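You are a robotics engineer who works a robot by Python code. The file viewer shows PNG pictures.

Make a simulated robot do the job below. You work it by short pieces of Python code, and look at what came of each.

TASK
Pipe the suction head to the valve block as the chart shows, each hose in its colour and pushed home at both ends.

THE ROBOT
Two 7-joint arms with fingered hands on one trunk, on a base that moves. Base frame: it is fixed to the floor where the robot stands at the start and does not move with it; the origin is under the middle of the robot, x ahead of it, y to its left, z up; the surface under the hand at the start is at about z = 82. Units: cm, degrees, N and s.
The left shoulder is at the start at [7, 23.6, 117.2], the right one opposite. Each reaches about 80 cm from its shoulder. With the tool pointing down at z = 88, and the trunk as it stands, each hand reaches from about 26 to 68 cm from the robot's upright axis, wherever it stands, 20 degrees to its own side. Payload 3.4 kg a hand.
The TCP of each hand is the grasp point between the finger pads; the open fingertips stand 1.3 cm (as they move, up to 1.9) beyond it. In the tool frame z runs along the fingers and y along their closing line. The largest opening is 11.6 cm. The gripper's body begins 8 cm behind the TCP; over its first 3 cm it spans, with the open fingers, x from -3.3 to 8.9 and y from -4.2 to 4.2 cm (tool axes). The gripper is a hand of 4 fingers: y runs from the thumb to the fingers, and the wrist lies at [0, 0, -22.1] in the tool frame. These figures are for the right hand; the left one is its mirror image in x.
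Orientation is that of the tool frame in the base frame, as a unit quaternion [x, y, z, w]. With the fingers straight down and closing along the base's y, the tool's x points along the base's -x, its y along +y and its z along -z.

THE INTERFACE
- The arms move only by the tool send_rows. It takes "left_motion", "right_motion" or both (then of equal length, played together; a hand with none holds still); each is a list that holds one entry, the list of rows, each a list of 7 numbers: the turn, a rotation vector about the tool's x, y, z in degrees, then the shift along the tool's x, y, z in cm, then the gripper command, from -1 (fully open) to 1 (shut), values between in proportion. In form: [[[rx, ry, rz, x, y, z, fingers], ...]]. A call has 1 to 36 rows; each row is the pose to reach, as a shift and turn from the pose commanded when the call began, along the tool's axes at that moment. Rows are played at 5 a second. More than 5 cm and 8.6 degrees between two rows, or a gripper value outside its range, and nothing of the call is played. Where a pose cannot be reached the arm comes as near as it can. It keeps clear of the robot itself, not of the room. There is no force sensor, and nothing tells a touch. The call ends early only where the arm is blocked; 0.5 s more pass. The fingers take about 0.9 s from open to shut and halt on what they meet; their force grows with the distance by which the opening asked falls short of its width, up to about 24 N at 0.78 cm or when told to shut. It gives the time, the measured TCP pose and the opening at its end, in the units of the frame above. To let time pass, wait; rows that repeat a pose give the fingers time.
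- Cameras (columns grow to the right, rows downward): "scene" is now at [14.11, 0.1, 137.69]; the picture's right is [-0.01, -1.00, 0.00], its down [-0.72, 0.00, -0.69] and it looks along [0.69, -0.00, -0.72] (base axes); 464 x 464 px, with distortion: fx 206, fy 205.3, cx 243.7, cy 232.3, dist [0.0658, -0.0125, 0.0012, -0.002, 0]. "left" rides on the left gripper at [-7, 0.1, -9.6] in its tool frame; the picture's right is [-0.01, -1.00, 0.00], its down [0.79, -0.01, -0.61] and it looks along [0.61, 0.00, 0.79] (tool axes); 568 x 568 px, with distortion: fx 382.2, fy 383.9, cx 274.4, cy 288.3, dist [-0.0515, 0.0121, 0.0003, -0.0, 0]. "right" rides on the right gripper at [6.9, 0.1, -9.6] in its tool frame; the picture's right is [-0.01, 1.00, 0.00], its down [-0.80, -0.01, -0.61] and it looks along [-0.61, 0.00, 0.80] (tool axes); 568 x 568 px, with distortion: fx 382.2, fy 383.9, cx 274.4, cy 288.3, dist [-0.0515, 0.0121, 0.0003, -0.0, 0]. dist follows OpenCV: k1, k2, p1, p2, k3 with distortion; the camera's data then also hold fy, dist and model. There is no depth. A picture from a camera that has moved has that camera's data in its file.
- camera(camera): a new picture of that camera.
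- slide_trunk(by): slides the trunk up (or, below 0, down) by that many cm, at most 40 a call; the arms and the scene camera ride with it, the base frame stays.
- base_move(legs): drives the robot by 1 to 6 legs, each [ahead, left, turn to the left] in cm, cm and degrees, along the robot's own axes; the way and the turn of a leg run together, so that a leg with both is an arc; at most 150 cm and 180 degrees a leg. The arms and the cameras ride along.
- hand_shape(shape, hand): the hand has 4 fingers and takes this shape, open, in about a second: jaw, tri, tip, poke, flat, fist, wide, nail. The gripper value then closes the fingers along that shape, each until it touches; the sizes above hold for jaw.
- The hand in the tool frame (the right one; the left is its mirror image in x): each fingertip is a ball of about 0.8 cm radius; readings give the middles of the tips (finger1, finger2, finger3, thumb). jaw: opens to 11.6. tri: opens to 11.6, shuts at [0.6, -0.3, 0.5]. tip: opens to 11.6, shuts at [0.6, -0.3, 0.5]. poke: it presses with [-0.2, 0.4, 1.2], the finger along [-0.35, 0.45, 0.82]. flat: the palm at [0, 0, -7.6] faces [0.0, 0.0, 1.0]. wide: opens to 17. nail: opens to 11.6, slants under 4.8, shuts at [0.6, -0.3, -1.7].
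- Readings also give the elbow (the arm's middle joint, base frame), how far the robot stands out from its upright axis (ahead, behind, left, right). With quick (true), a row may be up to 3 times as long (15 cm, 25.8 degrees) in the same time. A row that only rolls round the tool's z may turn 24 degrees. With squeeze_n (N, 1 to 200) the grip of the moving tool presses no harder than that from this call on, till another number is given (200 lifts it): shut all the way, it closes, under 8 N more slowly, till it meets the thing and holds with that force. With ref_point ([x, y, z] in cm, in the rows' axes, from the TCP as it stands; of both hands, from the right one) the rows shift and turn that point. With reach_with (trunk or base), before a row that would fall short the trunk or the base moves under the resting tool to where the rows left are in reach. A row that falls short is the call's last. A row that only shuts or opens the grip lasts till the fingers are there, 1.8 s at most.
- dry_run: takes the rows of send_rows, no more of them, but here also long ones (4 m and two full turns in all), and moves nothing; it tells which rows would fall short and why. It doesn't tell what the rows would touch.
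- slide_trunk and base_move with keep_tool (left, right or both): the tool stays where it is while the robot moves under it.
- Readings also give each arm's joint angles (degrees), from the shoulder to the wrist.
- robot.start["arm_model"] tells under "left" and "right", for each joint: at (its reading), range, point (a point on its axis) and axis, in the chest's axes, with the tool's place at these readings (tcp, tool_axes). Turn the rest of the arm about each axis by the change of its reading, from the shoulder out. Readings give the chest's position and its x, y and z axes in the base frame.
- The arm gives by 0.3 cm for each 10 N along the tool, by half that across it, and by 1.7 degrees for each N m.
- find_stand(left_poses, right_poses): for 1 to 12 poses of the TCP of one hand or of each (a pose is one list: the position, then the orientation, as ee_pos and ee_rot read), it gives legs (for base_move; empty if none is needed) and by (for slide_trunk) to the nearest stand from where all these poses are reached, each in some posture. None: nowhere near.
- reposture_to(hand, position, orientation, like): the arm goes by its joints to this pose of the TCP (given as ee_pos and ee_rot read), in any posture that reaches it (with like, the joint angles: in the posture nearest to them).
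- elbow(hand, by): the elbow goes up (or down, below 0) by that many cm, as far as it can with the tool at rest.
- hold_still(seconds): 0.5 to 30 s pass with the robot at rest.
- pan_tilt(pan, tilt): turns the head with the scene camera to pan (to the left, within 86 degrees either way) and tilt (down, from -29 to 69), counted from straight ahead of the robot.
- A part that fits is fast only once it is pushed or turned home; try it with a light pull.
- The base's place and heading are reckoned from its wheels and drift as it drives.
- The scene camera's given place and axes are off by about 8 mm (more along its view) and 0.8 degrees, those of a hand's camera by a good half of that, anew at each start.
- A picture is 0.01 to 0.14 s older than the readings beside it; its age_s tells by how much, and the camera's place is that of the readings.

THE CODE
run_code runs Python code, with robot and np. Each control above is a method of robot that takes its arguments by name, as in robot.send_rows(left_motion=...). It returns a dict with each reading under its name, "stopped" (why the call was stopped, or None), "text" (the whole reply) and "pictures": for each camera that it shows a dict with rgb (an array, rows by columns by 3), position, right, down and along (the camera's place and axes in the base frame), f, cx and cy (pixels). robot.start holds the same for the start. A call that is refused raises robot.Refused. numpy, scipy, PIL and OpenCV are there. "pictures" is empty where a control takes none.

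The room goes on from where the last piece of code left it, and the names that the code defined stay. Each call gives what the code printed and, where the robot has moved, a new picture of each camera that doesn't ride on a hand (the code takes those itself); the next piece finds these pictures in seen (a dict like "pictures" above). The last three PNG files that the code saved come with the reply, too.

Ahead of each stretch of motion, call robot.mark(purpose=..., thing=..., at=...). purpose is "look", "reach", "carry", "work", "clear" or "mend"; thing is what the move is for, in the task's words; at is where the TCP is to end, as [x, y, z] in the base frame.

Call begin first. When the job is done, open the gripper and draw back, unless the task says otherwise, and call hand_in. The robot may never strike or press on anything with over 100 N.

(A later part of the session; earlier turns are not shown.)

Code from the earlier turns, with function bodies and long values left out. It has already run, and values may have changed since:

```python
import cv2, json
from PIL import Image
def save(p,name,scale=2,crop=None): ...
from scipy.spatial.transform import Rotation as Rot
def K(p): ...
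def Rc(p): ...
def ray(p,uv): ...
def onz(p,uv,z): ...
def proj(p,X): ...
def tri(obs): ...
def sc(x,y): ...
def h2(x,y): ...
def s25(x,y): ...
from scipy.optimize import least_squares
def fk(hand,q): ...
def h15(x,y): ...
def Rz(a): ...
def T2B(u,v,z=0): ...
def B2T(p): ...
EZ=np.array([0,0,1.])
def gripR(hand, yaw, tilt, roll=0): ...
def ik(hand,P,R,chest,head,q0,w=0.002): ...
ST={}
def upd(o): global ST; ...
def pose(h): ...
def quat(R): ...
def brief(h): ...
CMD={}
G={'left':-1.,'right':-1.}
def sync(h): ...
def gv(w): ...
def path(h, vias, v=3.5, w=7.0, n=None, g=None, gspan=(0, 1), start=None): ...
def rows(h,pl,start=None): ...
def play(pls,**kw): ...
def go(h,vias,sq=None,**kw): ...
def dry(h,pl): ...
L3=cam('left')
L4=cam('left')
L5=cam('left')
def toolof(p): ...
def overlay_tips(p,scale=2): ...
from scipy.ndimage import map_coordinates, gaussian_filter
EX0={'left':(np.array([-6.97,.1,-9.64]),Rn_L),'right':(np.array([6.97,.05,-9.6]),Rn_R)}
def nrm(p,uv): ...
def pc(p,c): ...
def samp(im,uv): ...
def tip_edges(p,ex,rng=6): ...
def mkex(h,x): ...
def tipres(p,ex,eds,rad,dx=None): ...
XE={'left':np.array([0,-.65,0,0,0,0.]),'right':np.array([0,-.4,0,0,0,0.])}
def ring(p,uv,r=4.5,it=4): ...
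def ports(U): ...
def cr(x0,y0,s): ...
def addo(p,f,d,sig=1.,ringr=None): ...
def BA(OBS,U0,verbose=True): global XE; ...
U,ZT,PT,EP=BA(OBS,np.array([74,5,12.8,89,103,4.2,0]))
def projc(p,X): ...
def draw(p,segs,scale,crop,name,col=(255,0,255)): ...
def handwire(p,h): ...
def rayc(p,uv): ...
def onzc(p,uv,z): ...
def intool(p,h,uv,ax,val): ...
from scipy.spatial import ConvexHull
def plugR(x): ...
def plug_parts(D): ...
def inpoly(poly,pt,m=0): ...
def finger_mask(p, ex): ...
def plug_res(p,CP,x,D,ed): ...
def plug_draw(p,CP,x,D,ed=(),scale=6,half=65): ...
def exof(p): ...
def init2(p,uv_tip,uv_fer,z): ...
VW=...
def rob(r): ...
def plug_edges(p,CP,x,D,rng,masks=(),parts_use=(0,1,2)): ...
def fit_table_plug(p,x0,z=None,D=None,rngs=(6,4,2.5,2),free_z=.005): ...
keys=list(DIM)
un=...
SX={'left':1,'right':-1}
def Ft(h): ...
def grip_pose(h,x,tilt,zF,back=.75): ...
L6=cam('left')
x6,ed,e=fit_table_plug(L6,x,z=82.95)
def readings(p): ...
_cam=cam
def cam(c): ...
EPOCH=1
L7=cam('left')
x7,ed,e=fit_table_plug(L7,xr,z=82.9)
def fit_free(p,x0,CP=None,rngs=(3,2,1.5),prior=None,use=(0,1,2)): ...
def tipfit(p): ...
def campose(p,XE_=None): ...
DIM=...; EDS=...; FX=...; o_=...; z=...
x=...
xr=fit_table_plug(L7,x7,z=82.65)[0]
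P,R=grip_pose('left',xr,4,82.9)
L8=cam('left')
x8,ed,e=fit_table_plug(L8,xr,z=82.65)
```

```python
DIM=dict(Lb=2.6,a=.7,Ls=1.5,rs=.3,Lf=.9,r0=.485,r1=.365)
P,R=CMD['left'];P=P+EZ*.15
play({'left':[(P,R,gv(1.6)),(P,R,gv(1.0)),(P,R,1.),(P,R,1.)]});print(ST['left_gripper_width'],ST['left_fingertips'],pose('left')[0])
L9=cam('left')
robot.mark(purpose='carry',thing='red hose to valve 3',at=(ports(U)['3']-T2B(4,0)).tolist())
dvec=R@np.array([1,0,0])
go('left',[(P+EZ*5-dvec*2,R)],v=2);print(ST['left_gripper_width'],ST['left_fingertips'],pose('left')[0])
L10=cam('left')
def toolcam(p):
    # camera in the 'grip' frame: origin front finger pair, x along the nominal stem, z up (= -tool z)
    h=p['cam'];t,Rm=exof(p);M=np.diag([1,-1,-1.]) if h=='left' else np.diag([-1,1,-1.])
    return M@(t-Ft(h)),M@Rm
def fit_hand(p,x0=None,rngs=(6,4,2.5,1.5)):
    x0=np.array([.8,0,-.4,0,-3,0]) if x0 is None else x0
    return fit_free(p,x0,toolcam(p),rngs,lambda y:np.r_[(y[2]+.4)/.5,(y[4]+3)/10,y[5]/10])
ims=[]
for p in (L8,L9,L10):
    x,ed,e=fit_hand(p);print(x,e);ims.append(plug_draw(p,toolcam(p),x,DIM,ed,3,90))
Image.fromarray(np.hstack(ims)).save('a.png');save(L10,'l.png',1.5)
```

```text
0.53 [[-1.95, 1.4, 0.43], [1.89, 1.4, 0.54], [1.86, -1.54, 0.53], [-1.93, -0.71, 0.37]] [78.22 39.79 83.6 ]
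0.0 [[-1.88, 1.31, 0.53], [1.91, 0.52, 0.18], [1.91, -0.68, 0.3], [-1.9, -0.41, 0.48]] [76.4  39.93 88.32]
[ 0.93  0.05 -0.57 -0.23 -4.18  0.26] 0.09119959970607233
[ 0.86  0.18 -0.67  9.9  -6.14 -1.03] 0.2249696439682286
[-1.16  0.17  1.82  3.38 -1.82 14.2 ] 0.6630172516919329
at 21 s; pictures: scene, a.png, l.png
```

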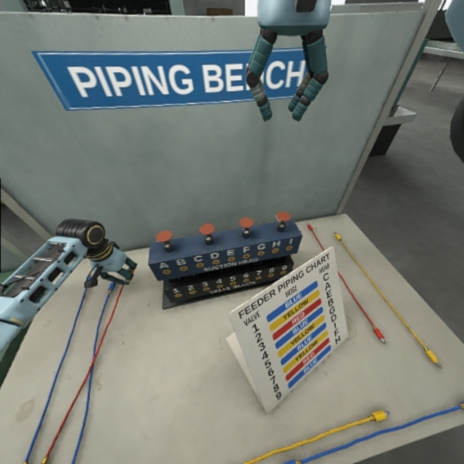

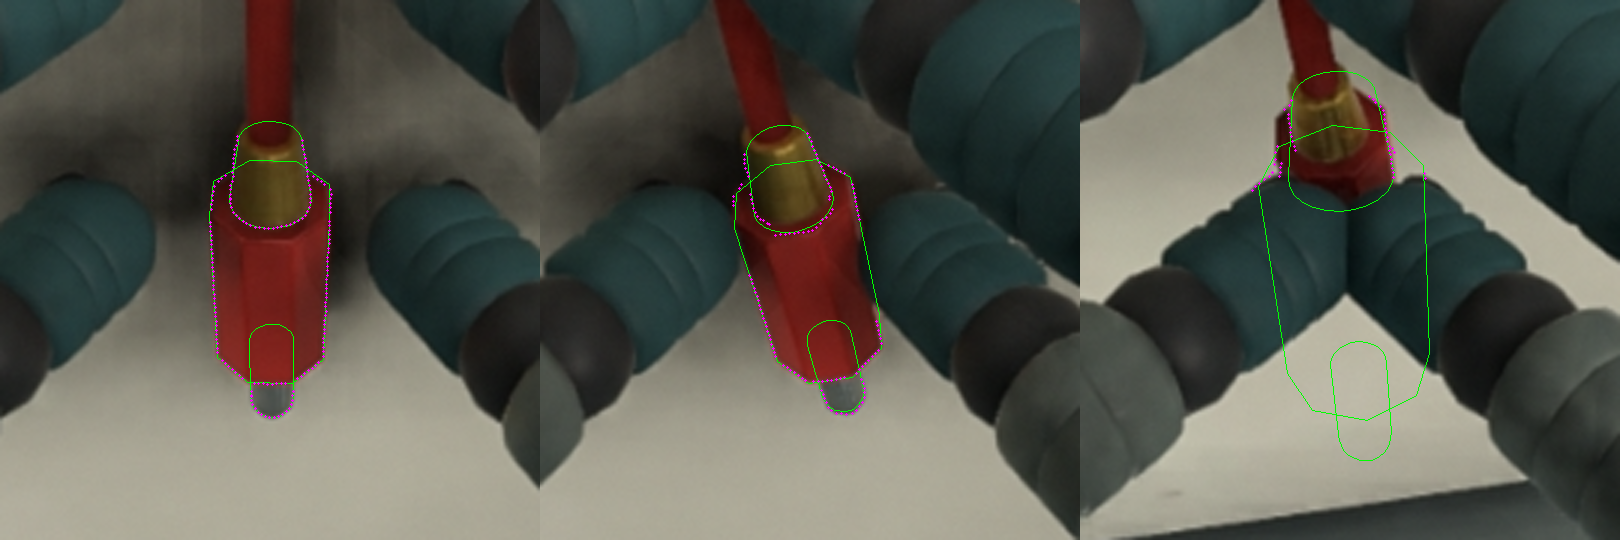

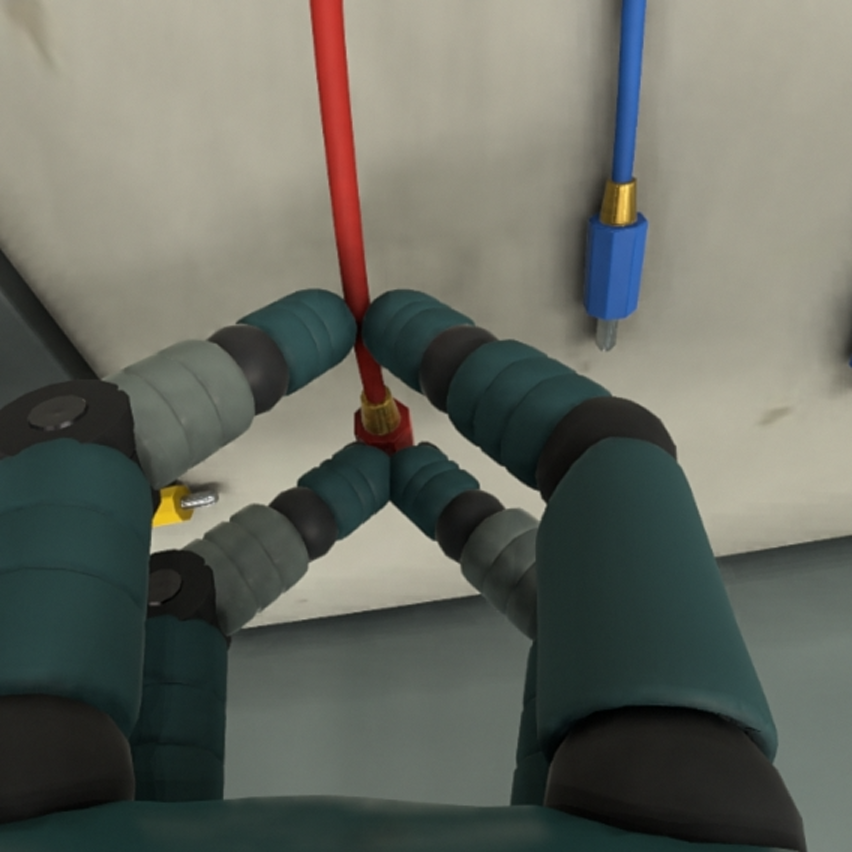

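```python
robot.mark(purpose='mend',thing='red hose plug',at=[75.5,39.9,83.5])
P,R=CMD['left'];Rg=gripR('left',-1,0)
P2=np.array([P[0]-1.0,P[1],83.6])
pl=path('left',[(P2,Rg)],v=1.6);pl+=[(P2,Rg,gv(1.4)),(P2,Rg,gv(2.6)),(P2,Rg,gv(2.6))]
play({'left':pl});brief('left');print(ST['left_fingertips'])
L11=cam('left');save(L11,'l.png',2)
x,ed,e=fit_hand(L11);print(x,e)
Image.fromarray(plug_draw(L11,toolcam(L11),x,DIM,ed,4,100)).save('a.png')
```

```text
left T [82.41 21.92 83.51] q [ 31.  39. -30.  67.  47. -85. -85.] w 2.57 elbowT [ 53.  30. 111.] chest [24.76, 1.56, 128.2] base [24.25, 1.52, -0.1] t 23.5
[[-1.9, 2.12, 0.47], [1.88, 2.11, 0.52], [1.9, -2.11, 0.51], [-1.86, -2.06, 0.5]]
[ 0.94  0.1  -0.45  5.7  -2.59 -0.5 ] 0.22744260933292276
at 24 s; pictures: scene, l.png, a.png
```

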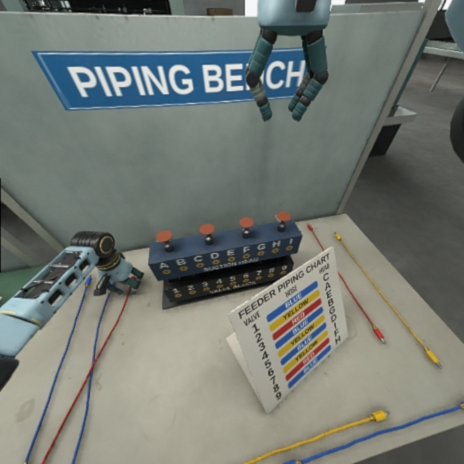

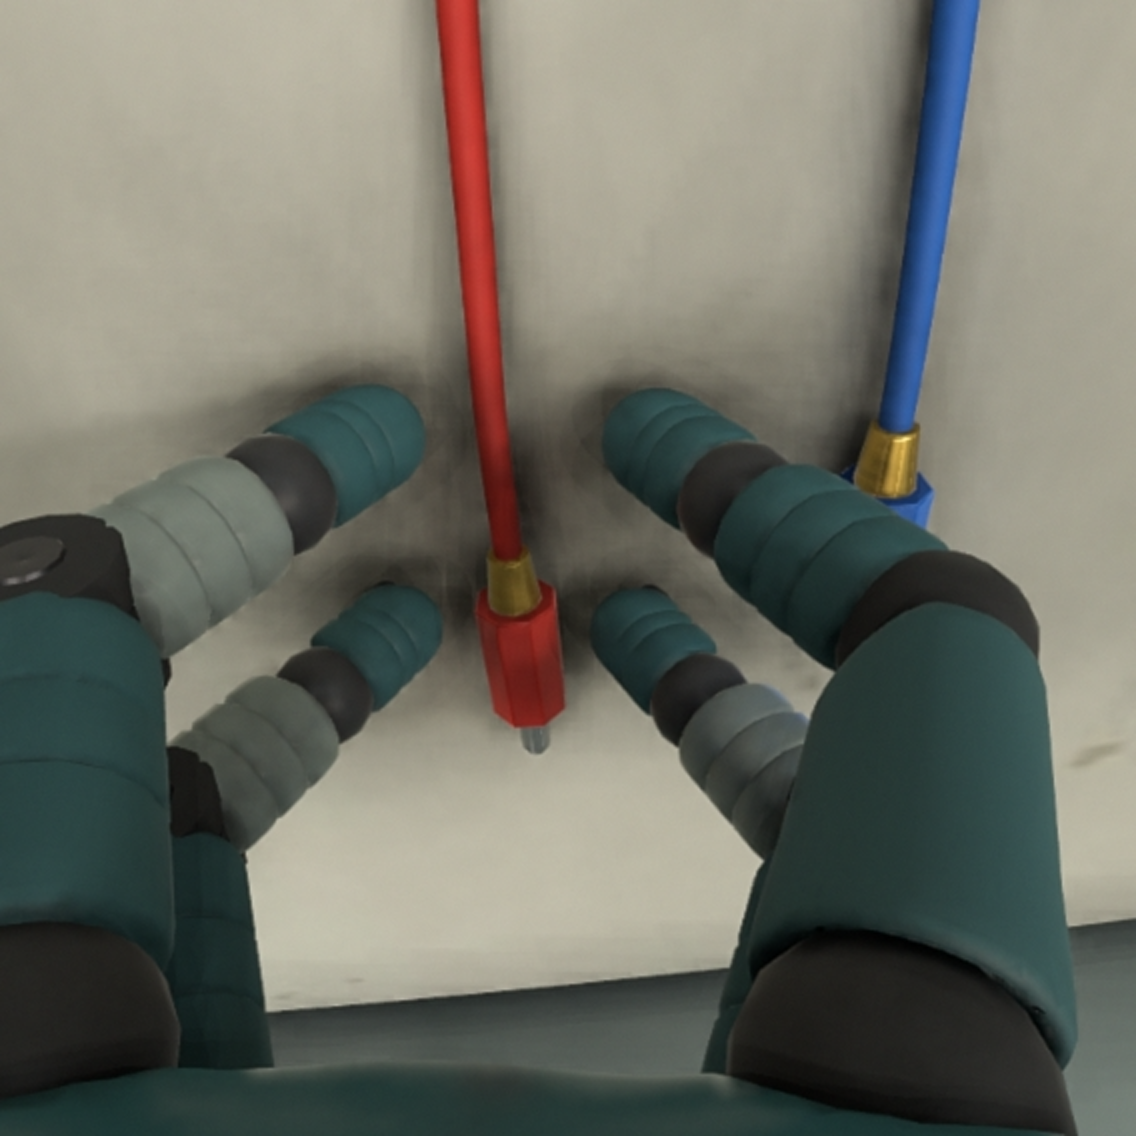

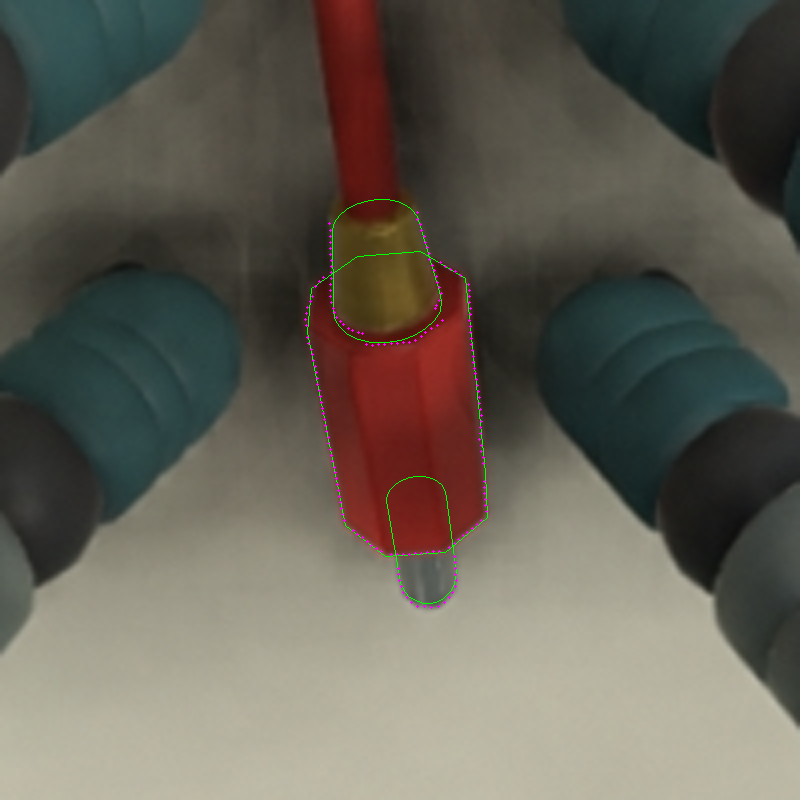

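```python
ZP=82.58
x,ed,e=fit_table_plug(L11,init2(L11,h2(537,752),h2(510,555),ZP),z=ZP);print(B2T(x[:3]),x[3],e, campose(L11)[0],L11['tool'][0],CMD['left'][0])
P,R=grip_pose('left',x,0,82.83,back=.65)
P[:2]+=(CMD['left'][0]-L11['tool'][0])[:2]
print(P-CMD['left'][0])
pl=path('left',[(P,R)],n=3,g=gv(2.2))
pl+=[(P,R,gv(w)) for w in(1.7,1.3,1.0,.8,.75,.75)]
play({'left':pl});print(ST['left_gripper_width'],ST['left_fingertips'],pose('left')[0],P)
L12=cam('left')
x,ed,e=fit_hand(L12);print(x,e);print(tipfit(L12))
Image.fromarray(plug_draw(L12,toolcam(L12),x,DIM,ed,4,120)).save('a.png')
```

```text
[85.16 21.25 82.58] 5.169155217935581 0.14001626019086955 [68.28 40.5  93.22] [75.31 39.91 83.61] [75.29 39.83 83.6 ]
[ 0.3  -0.18 -0.27]
0.87 [[-1.86, 0.74, 0.33], [1.93, 1.34, 0.35], [1.83, -1.36, 0.35], [-1.95, -1.03, 0.39]] [75.56 39.76 83.34] [75.59 39.65 83.33]
[ 0.67 -0.02 -0.3  -1.67 -3.13  0.65] 0.2665236984557452
[[ 1.9  -1.33  0.39]]
at 27 s; pictures: scene, a.png
```

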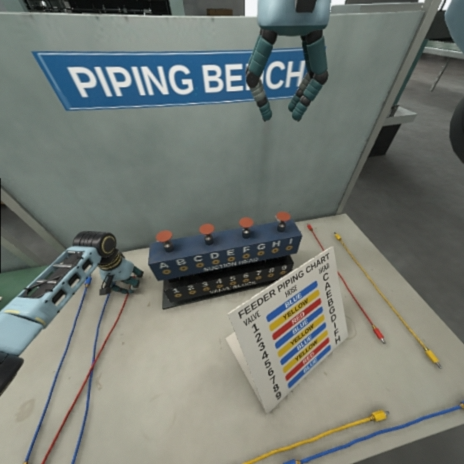

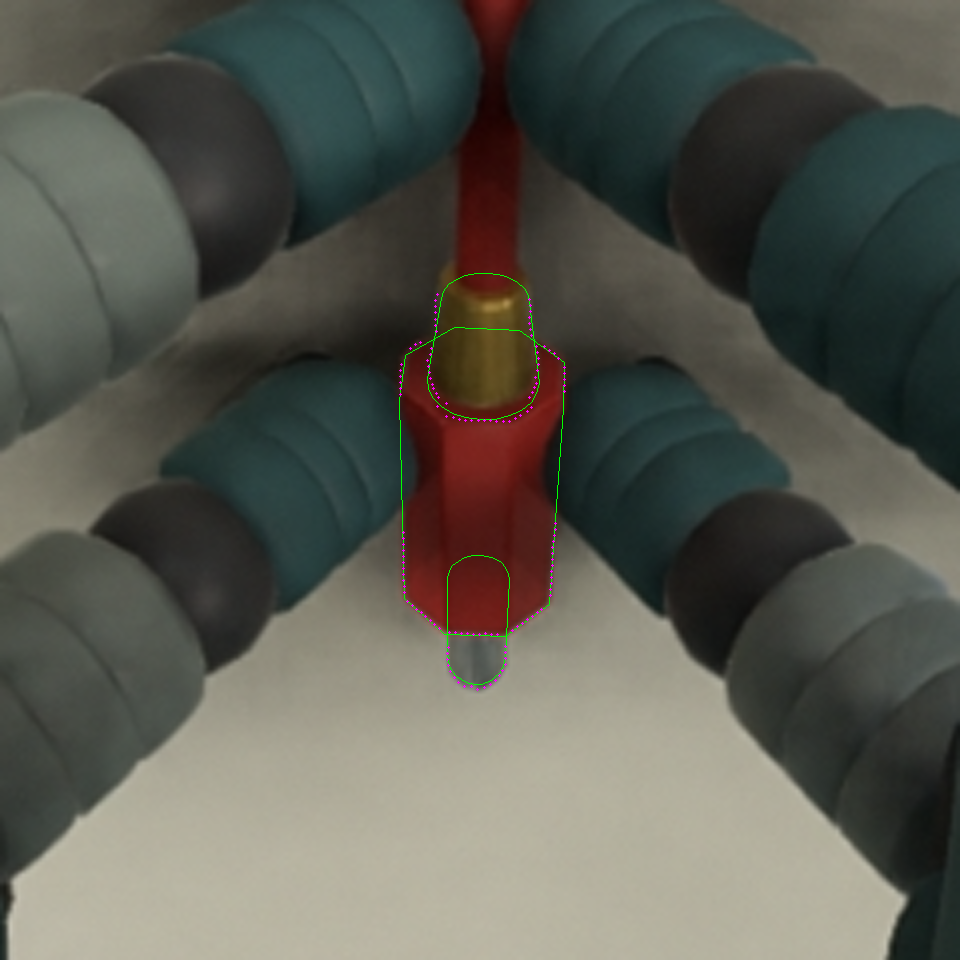

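```python
robot.mark(purpose='carry',thing='red hose to valve 3',at=(ports(U)['3']-T2B(4,0)).tolist())
P,R=CMD['left']
go('left',[(P+EZ*1.5,R),(P+EZ*6+T2B(-4,0),R)],v=1.8);print(ST['left_gripper_width'],ST['left_fingertips'],pose('left')[0])
L13=cam('left')
x,ed,e=fit_hand(L13);print(x,e)
Image.fromarray(plug_draw(L13,toolcam(L13),x,DIM,ed,4,120)).save('a.png');save(L13,'l.png',1.5)
```

```text
0.82 [[-1.93, 1.2, 0.6], [1.87, 1.41, 0.5], [1.84, -1.44, 0.54], [-1.96, -1.14, 0.39]] [71.53 38.7  89.31]
[ 0.78 -0.02 -0.47 -1.39  7.05  2.16] 0.09602880881542823
at 29 s; pictures: scene, a.png, l.png
```

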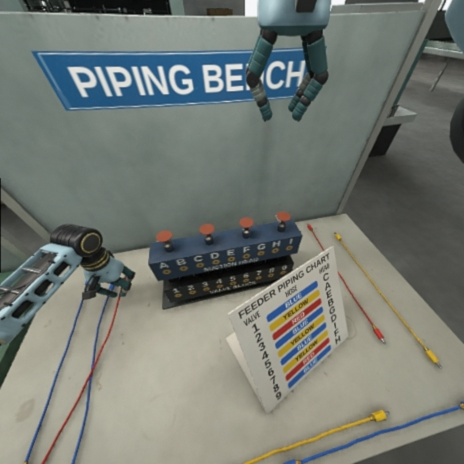

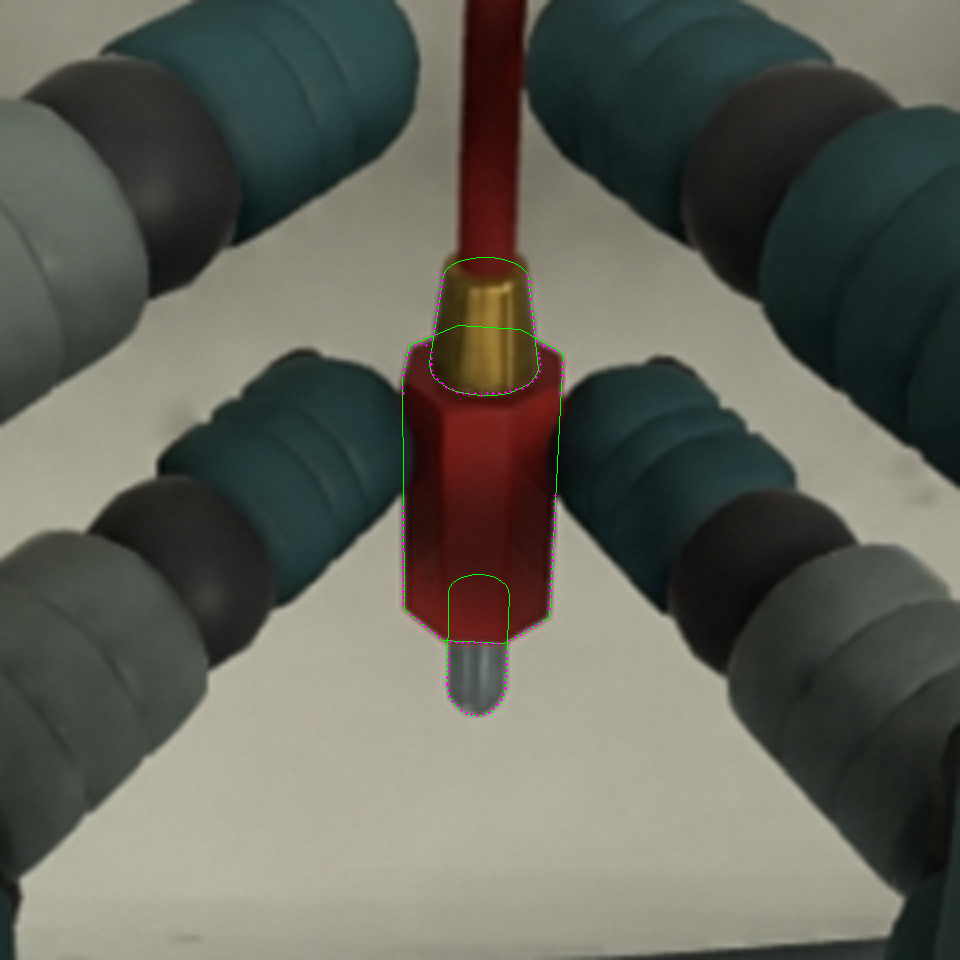

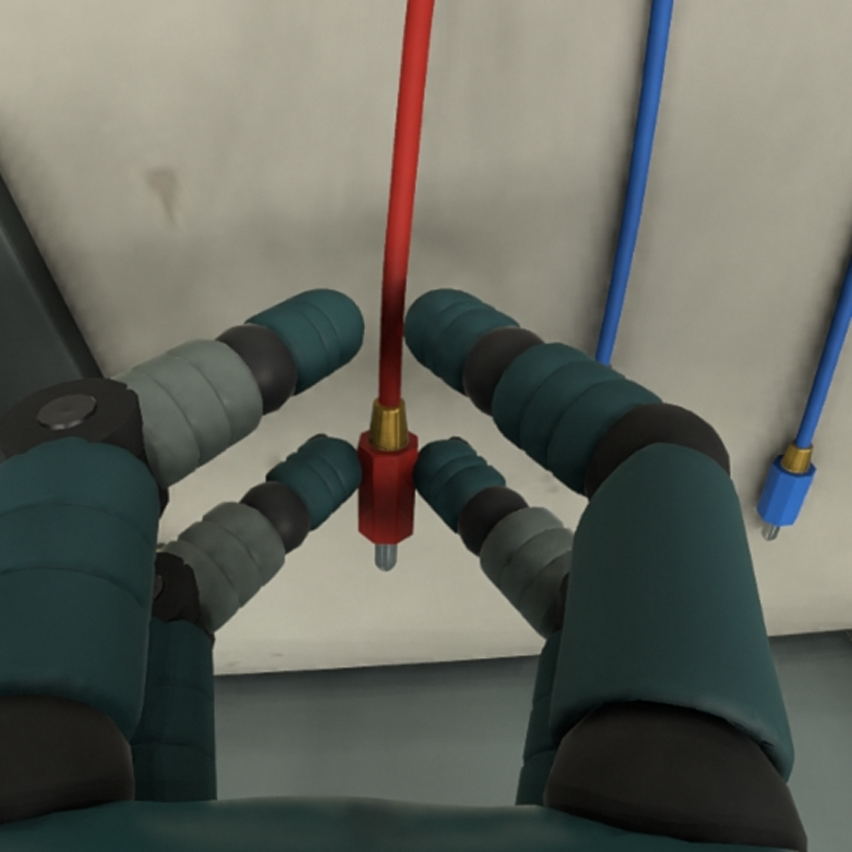

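```python
robot.mark(purpose='look',thing='nail pinch of the right hand',at=CMD['right'][0].tolist())
upd(robot.hand_shape(shape='nail',hand='right'));G['right']=-1.
go('right',[CMD['right']],g=gv(2.4),n=5,gspan=(0,.6));print(ST['right_gripper_width'],ST['right_fingertips'])
S6=cam('scene');R6=cam('right');L14=cam('left')
save(S6,'s.png',8,(230,0,350,130));save(R6,'r.png',1.5)
x,ed,e=fit_hand(L14,x);print(x,e)
```

```text
2.35 [[1.91, 2.04, -1.8], [-1.88, 1.98, -1.83], [-1.88, -1.95, -1.83], [1.91, -2.08, -1.76]]
[ 0.78 -0.04 -0.41 -1.01  7.79  0.41] 0.09073879218606318
at 33 s; pictures: scene, s.png, r.png
```

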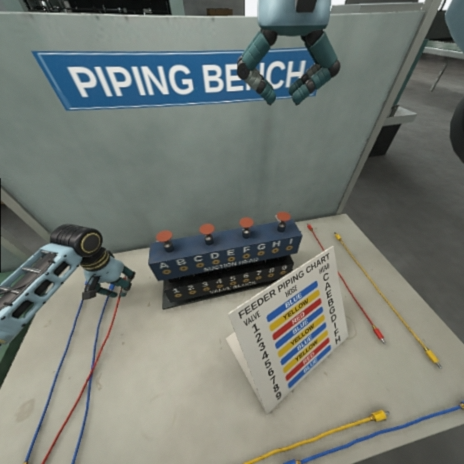

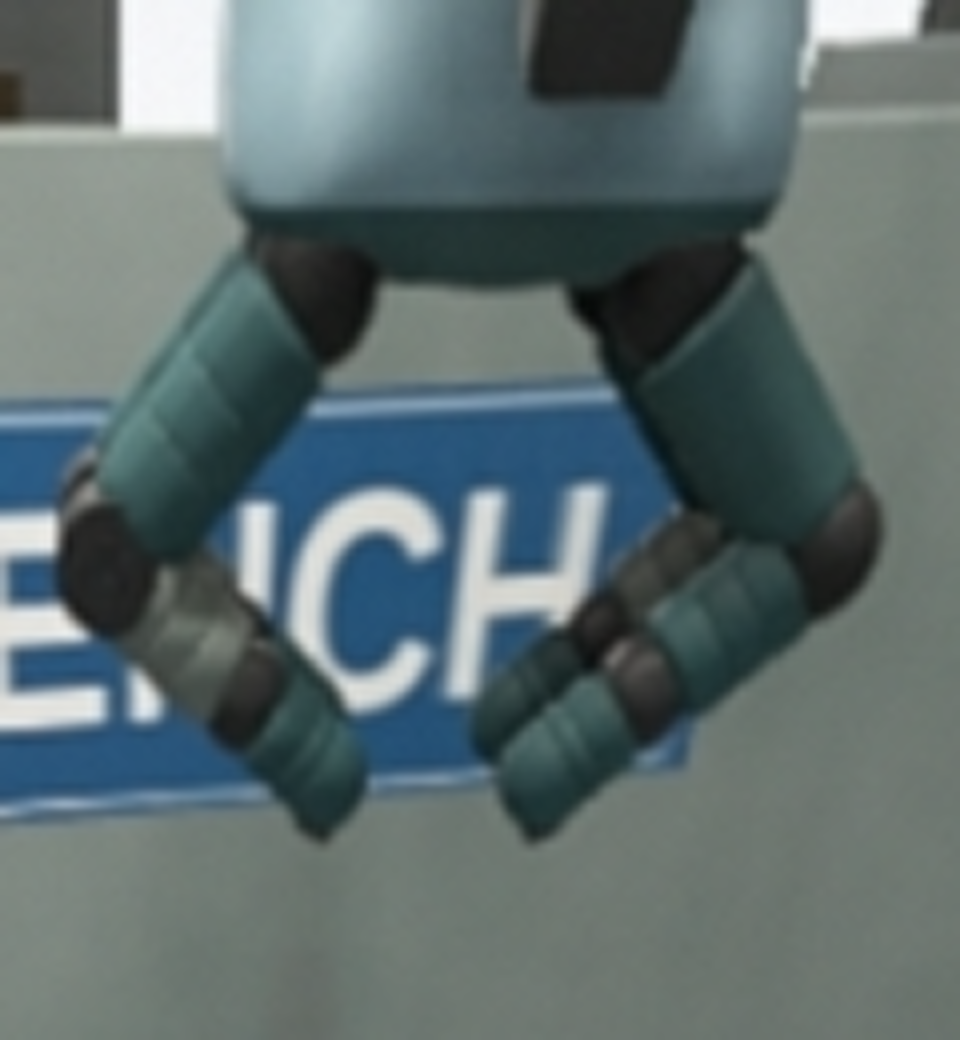

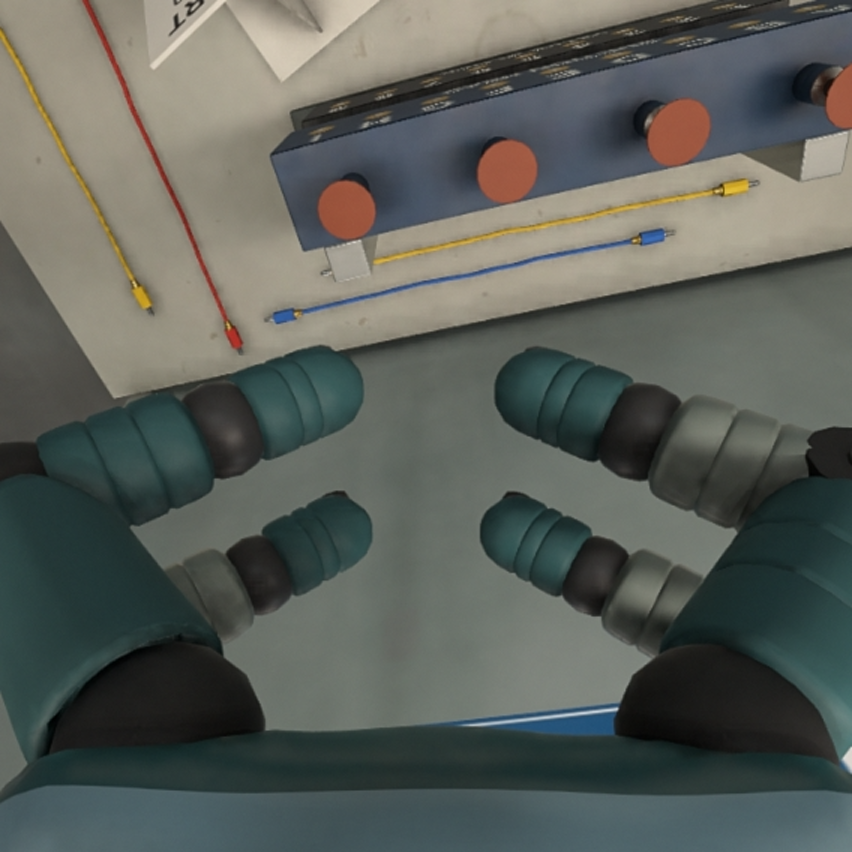

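```python
robot.mark(purpose='mend',thing='red hose plug',at=[69,38,85])
P,R=CMD['left'];F=P+R@Ft('left')
Rg=gripR('left',3,17);F2=np.array([F[0]-1.5,F[1]-.5,82.95+1.45])
go('left',[(F2-Rg@Ft('left'),Rg)],v=1.5,w=4);print(ST['left_gripper_width'],ST['left_fingertips'],pose('left')[0])
L15=cam('left')
def fit_hand(p,x0=None,rngs=(6,4,2.5,1.5)):
    best=None
    for pt in ([x0[4]] if x0 is not None else [-18,-10,-2,6]):
        xi=np.array([.72,0,-.45+.72*np.sin(np.radians(pt)),0,pt,0]) if x0 is None else x0
        x,ed,e=fit_free(p,xi,toolcam(p),rngs,lambda y:np.r_[(y[2]-y[0]*np.tan(np.radians(y[4]))+.45)/.5,y[5]/10])
        sc_=np.mean(np.minimum(np.abs(plug_res(p,toolcam(p),x,DIM,ed)),1))
        if best is None or sc_<best[0]: best=(sc_,x,ed)
    return best[1],best[2],best[0]
x,ed,e=fit_hand(L15);print(x,e)
Image.fromarray(plug_draw(L15,toolcam(L15),x,DIM,ed,4,120)).save('a.png');save(L15,'l.png',1.5)
```

```text
0.83 [[-1.93, 1.2, 0.6], [1.91, 1.29, 0.52], [1.84, -1.26, 0.44], [-1.96, -1.14, 0.39]] [70.2  38.36 84.34]
[ 0.79 -0.03 -0.45 -0.92  4.8   0.56] 0.2477945619505938
at 36 s; pictures: scene, a.png, l.png
```

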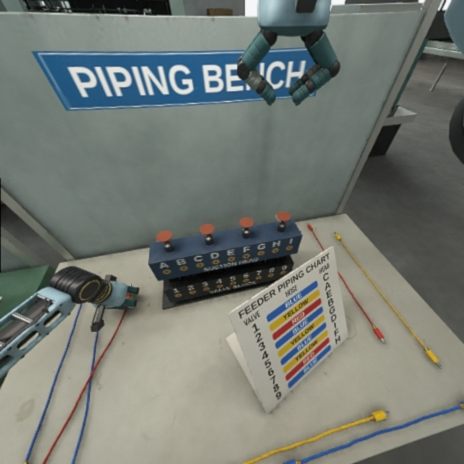

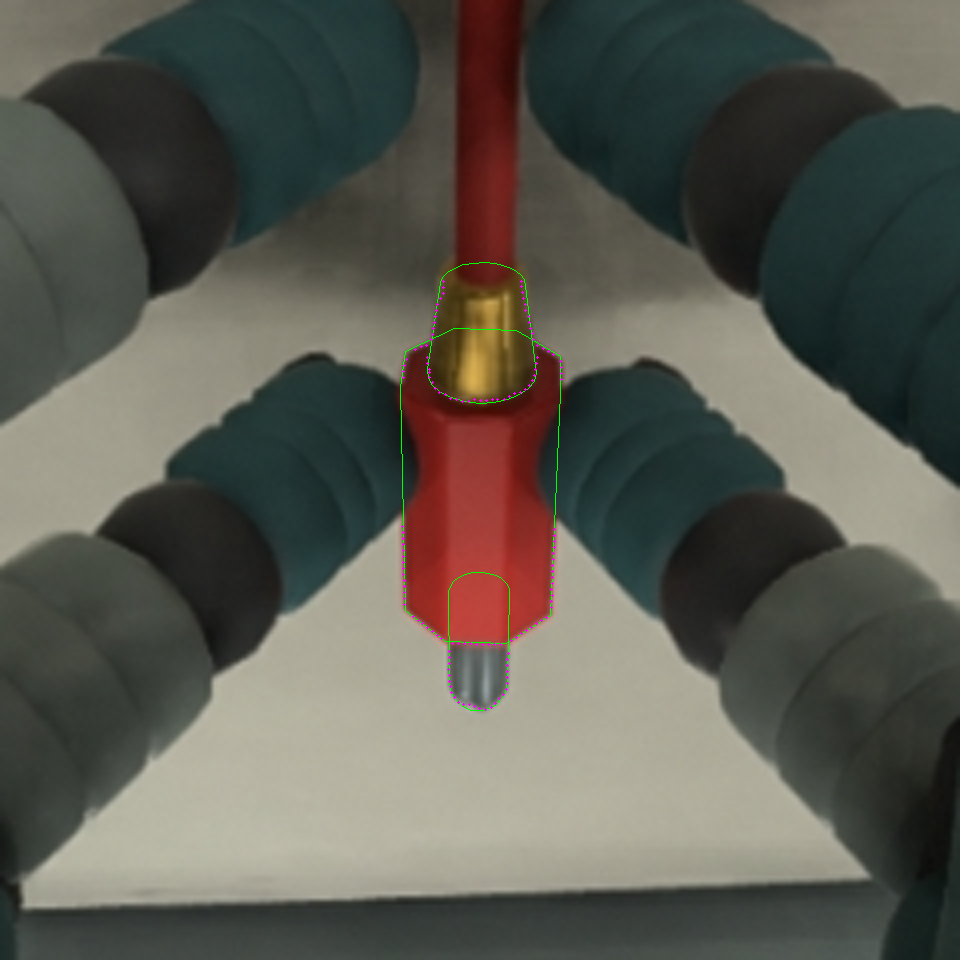

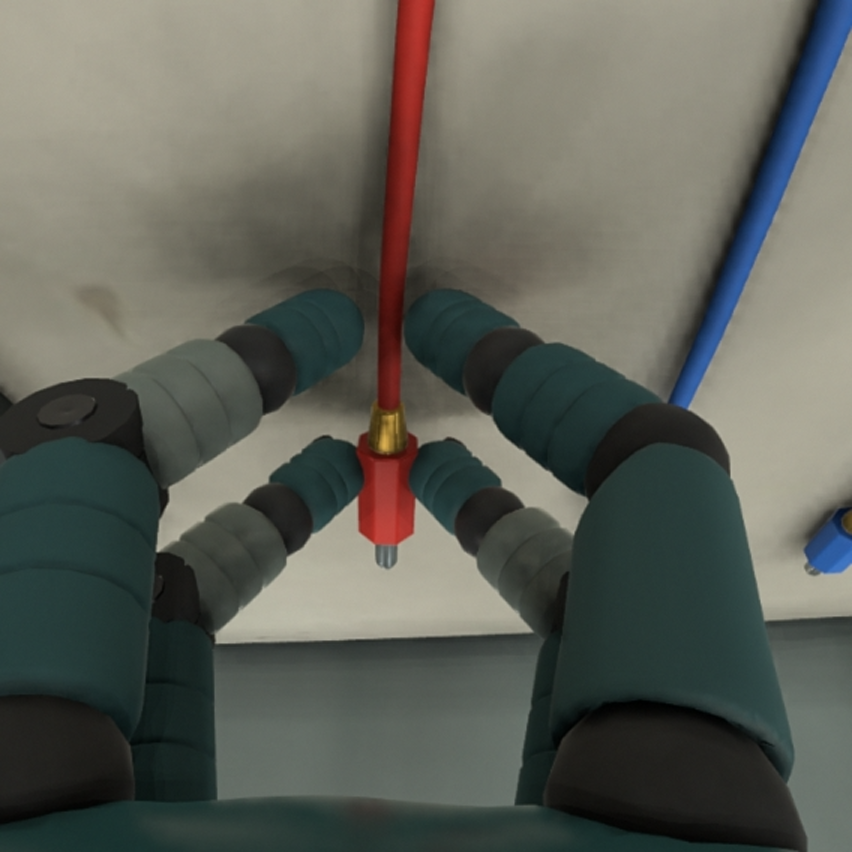

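```python
robot.mark(purpose='carry',thing='red hose to valve 3',at=(ports(U)['3']-T2B(4,0)).tolist())
def Mg(h): return np.diag([1,-1,-1.]) if h=='left' else np.diag([-1,1,-1.])
def tip_tool(h,x):   # centre of the stem's round end, in the tool frame
    return Ft(h)+Mg(h)@(x[:3]+plugR(x)[:,0]*(DIM['Lb']/2+DIM['Ls']-DIM['rs']))
xh=x.copy()
Rg=gripR('left',U[2]-xh[3],4);nrmv=Rz(U[2])[:,0]
Pp=ports(U)['3']-nrmv*2.5-Rg@tip_tool('left',xh)
vias=[(T2B(68,19,90),gripR('left',-4,6)),(T2B(63.5,9,90),gripR('left',2,4)),(Pp,Rg)]
pl=path('left',vias,v=3,w=5);print(len(pl),B2T(Pp));print(dry('left',pl))
play({'left':pl});brief('left');print(ST['left_fingertips'])
L16=cam('left');S7=cam('scene')
x,ed,e=fit_hand(L16);print(x,e)
Image.fromarray(plug_draw(L16,toolcam(L16),x,DIM,ed,4,120)).save('a.png');save(L16,'l.png',2);save(S7,'s.png',4,(60,180,310,400))
```

```text
14 [65.   -3.47 89.13]
every row is in reach
left fingertips at the last pose, as now bent (base frame): [[62.6, 9.7, 88.4], [66.3, 10.7, 88.6], [65.7, 13.1, 88.6], [62.1, 12.1, 88.5]]
left T [64.96 -3.32 88.93] q [  20.   21.  -45.  110.   26. -106.  -26.] w 0.79 elbowT [ 48.  23. 105.] chest [24.68, 1.34, 128.11] base [24.25, 1.52, -0.1] t 39.6
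[[-1.93, 1.2, 0.6], [1.89, 1.27, 0.44], [1.89, -1.22, 0.51], [-1.96, -1.14, 0.39]]
[ 0.53 -0.04 -0.08 -1.54  1.36  2.69] 0.30176906541855053
at 40 s; pictures: scene, a.png, l.png, s.png
```

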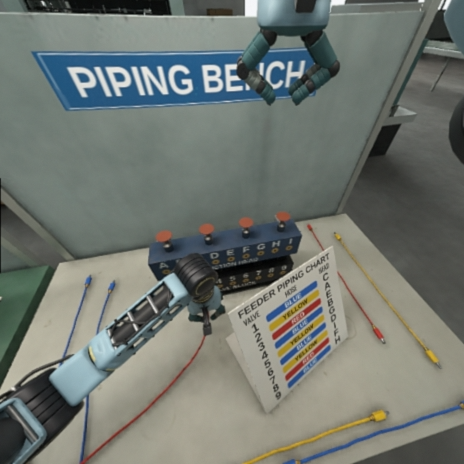

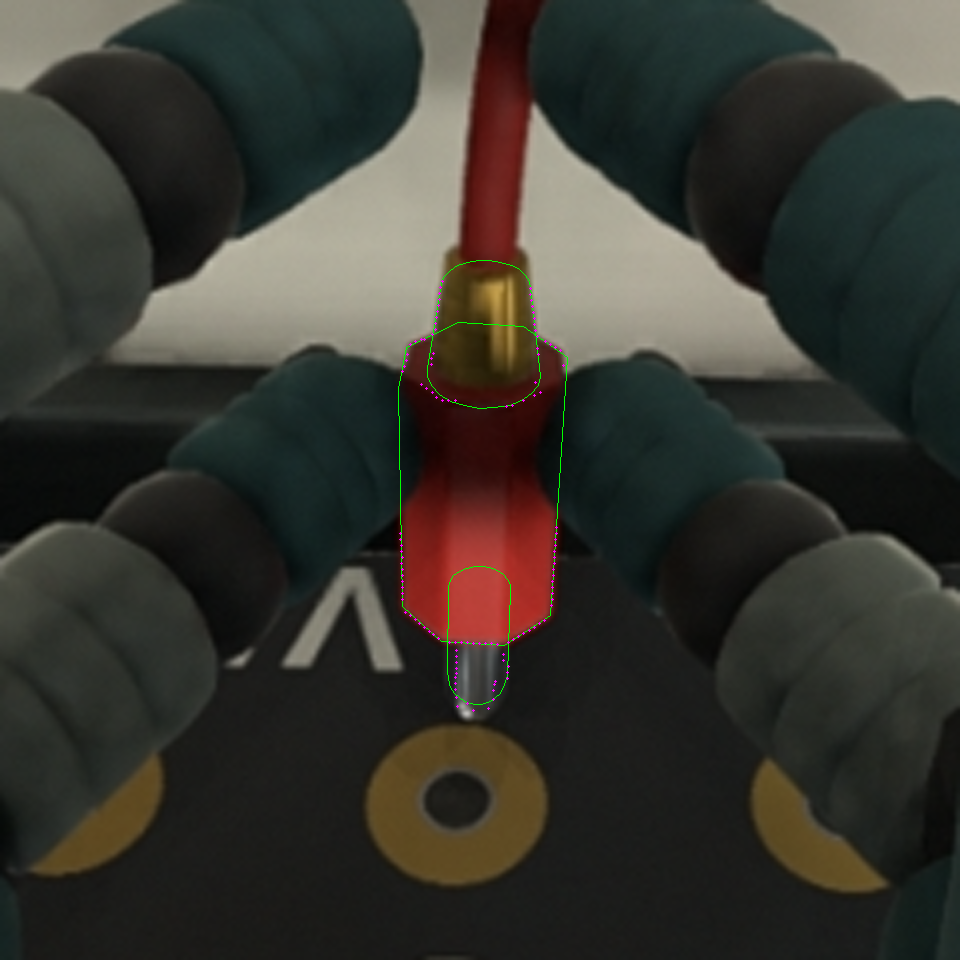

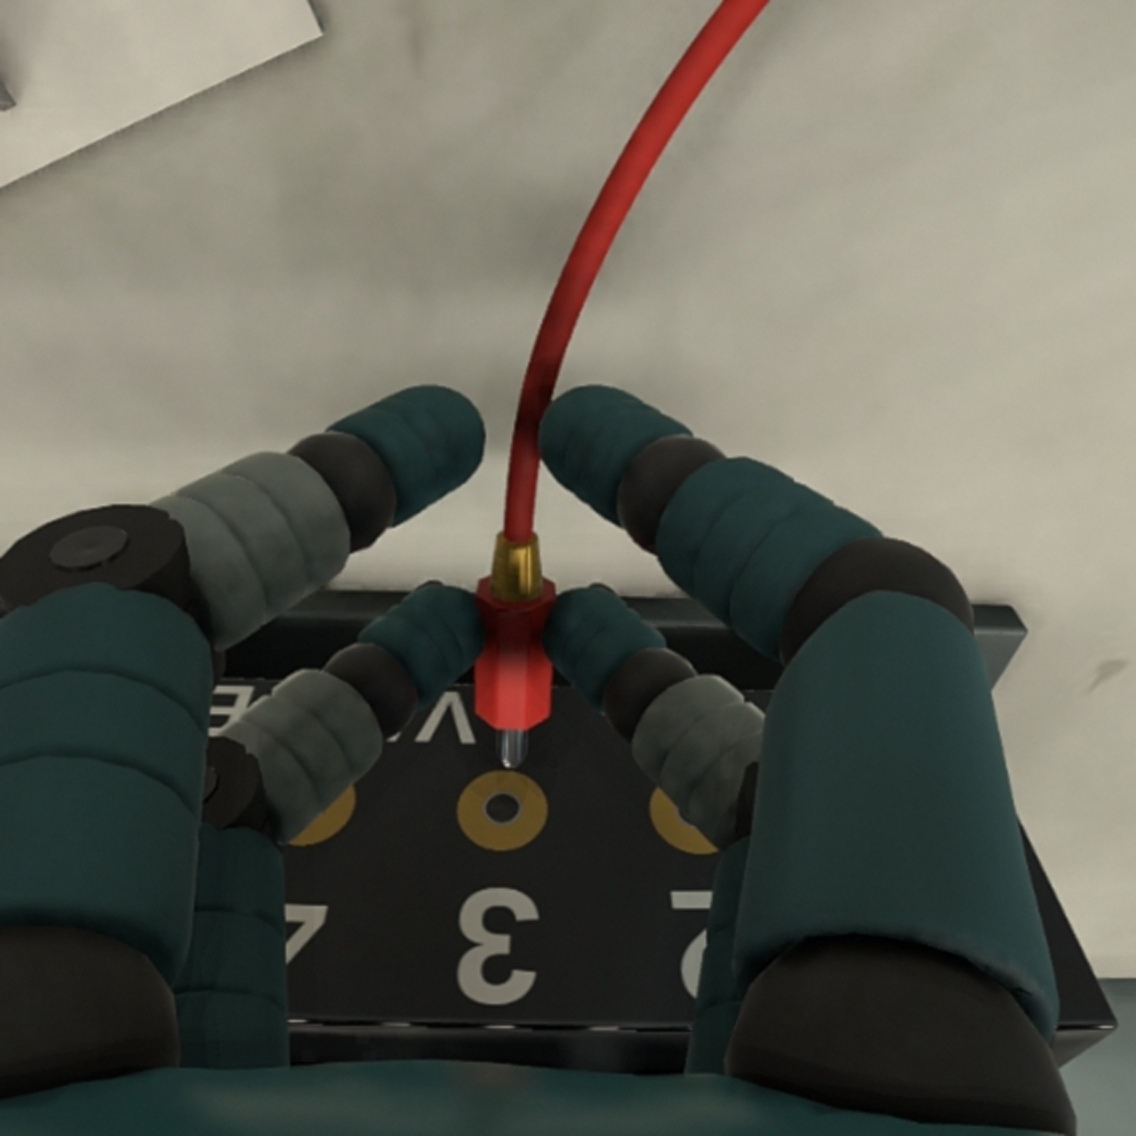

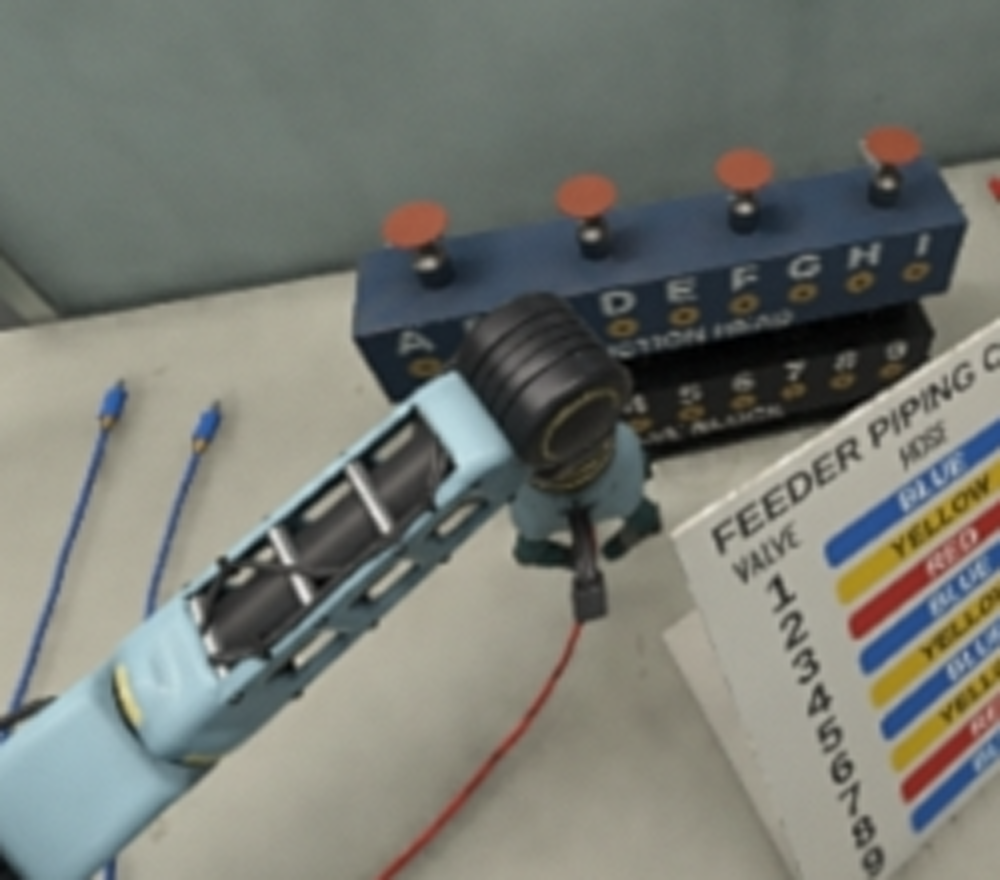

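```python
RING=1.0
def finger_mask(p,ex,wide=1.):
    out=[]
    for X in p['st'][p['cam']+'_fingertips']:
        X=np.array(X);sg=np.sign(X[1]);kn=np.array([X[0],sg*(4.35+.35*abs(X[1])),-3.6]);bs=np.array([X[0],sg*2.9,-8.])
        for a,b,r0,r1 in((X,kn,.8,1.15),(kn,bs,1.15,1.25)):
            for f in np.linspace(0,1,12):
                c=(a*(1-f)+b*f-ex[0])@ex[1]
                if c[2]>1: out.append((pc(p,c)[0],wide*(r0*(1-f)+r1*f)*p['f']*np.linalg.norm(c)/c[2]**2))
    return out
def brass(im):
    im=im.astype(float);return np.clip((im[...,0]+im[...,1])/2-im[...,2]*1.15,0,None)
def ring_edges(p,CP,cs,yaw,rad,rng,masks=(),polys=()):
    B=gaussian_filter(brass(p['rgb']),.5);ey=Rz(yaw)[:,1];out=[]
    for k,c in cs.items():
        cc=(c-CP[0])@CP[1]
        if cc[2]<3 or np.abs(cc[:2]/cc[2]).max()>.8: continue
        uc=pc(p,cc)[0];an=np.linspace(0,2*np.pi,48,endpoint=False)
        W=c+rad*(np.outer(np.cos(an),ey)+np.outer(np.sin(an),EZ));uv=pc(p,(W-CP[0])@CP[1])
        tg=np.roll(uv,-1,0)-np.roll(uv,1,0);nv=np.c_[tg[:,1],-tg[:,0]];nv/=np.linalg.norm(nv,axis=1)[:,None];nv*=np.sign(((uv-uc)*nv).sum(1))[:,None]
        for a,m,n_ in zip(an,uv,nv):
            if not(8<m[0]<560 and 8<m[1]<528): continue
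            if any(np.linalg.norm(m-c_)<r+1.5 for c_,r in masks) or any(inpoly(pl_,m,4) for pl_ in polys): continue
            ss=np.arange(-rng-2,rng+2.01,.25);u=m+ss[:,None]*n_;pr=map_coordinates(B,[u[:,1],u[:,0]],order=1,mode='nearest')
            dc=(pr[:-16]-pr[16:])*np.exp(-(ss[8:-8]/(2*rng))**2);b=np.argmax(dc);con=pr[b]-pr[b+16]
            if con<12 or pr[b+16]>.35*pr[b]: continue
            s_=ss[b]+np.trapezoid(np.clip((pr[b:b+17]-pr[b+16])/con,0,1),dx=.25)
            out.append((k,a,n_,m+s_*n_))
    return out
def ring_res(p,CP,cs,yaw,rad,ed):
    ey=Rz(yaw)[:,1];W=np.array([cs[k]+rad*(np.cos(a)*ey+np.sin(a)*EZ) for k,a,_,_ in ed])
    return ((pc(p,(W-CP[0])@CP[1])-np.array([e[3] for e in ed]))*np.array([e[2] for e in ed])).sum(1)
def plug_polys(p,x):
    CP=toolcam(p);uvs=[pc(p,((x[:3]+v@plugR(x).T)-CP[0])@CP[1]) for v in plug_parts(DIM)];return [u[ConvexHull(u).vertices] for u in uvs]
def fit_ports(p,xh=None,d0=(0,0,0),free_rad=False,rngs=(10,5,2.5,2),only=None):
    CP=campose(p);pt=ports(U);mk=finger_mask(p,exof(p));pol=plug_polys(p,xh) if xh is not None else ()
    if only: pt={k:v for k,v in pt.items() if k in only}
    c0=CP[0]+CP[1][:,2]*14
    def un(y):
        Rw=Rot.from_rotvec(y[3:6],degrees=True).as_matrix()
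        return (c0+Rw.T@(CP[0]-y[:3]-c0),Rw.T@CP[1])
    y=np.r_[d0,0,0,0,RING].astype(float)
    for rng in rngs:
        ed=ring_edges(p,un(y),pt,U[2],y[6],rng,mk,pol)
        o=least_squares(lambda y:np.r_[rob(ring_res(p,un(y),pt,U[2],y[6],ed)/.4)*.5,y[:3]/1.,y[3:6]/.5,(y[6]-RING)/(.2 if free_rad else .004)],y);y=o.x
    C2=un(y)
    # port positions expressed through the picture's own camera pose
    est={k:CP[0]+CP[1]@(C2[1].T@(v-C2[0])) for k,v in ports(U).items()}
    return est,y,ed,np.median(np.abs(ring_res(p,C2,pt,U[2],y[6],ed)))
est,y,red,e=fit_ports(L16,xh,free_rad=True);print(y,e,len(red),B2T(est['3']),B2T(ports(U)['3']))
im=cv2.resize(L16['rgb'],None,fx=2,fy=2,interpolation=cv2.INTER_CUBIC)
for c,r in finger_mask(L16,exof(L16)): cv2.circle(im,tuple(int(a) for a in c*2),int(r*2),(90,90,0),1)
for e_ in red: cv2.circle(im,tuple(int(a) for a in((e_[3]+.5)*2-.5).round()),1,(255,0,255),-1)
Image.fromarray(im).save('l.png')
def enh(p,crop,s,gam=.55):
    im=(255*(p['rgb'][crop[1]:crop[3],crop[0]:crop[2]]/255.)**gam).astype(np.uint8);return cv2.resize(im,None,fx=s,fy=s,interpolation=cv2.INTER_CUBIC)
Image.fromarray(np.hstack([enh(p,(225,255,295,425),6) for p in(L11,L13,L15,L16)])).save('a.png')
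```

```text
[-0.63 -0.33  0.26  0.15  0.04  0.1   0.98] 0.0466109379201178 87 [72.03 -3.63 89.01] [72.72 -3.46 88.75]
at 40 s; pictures: l.png, a.png
```

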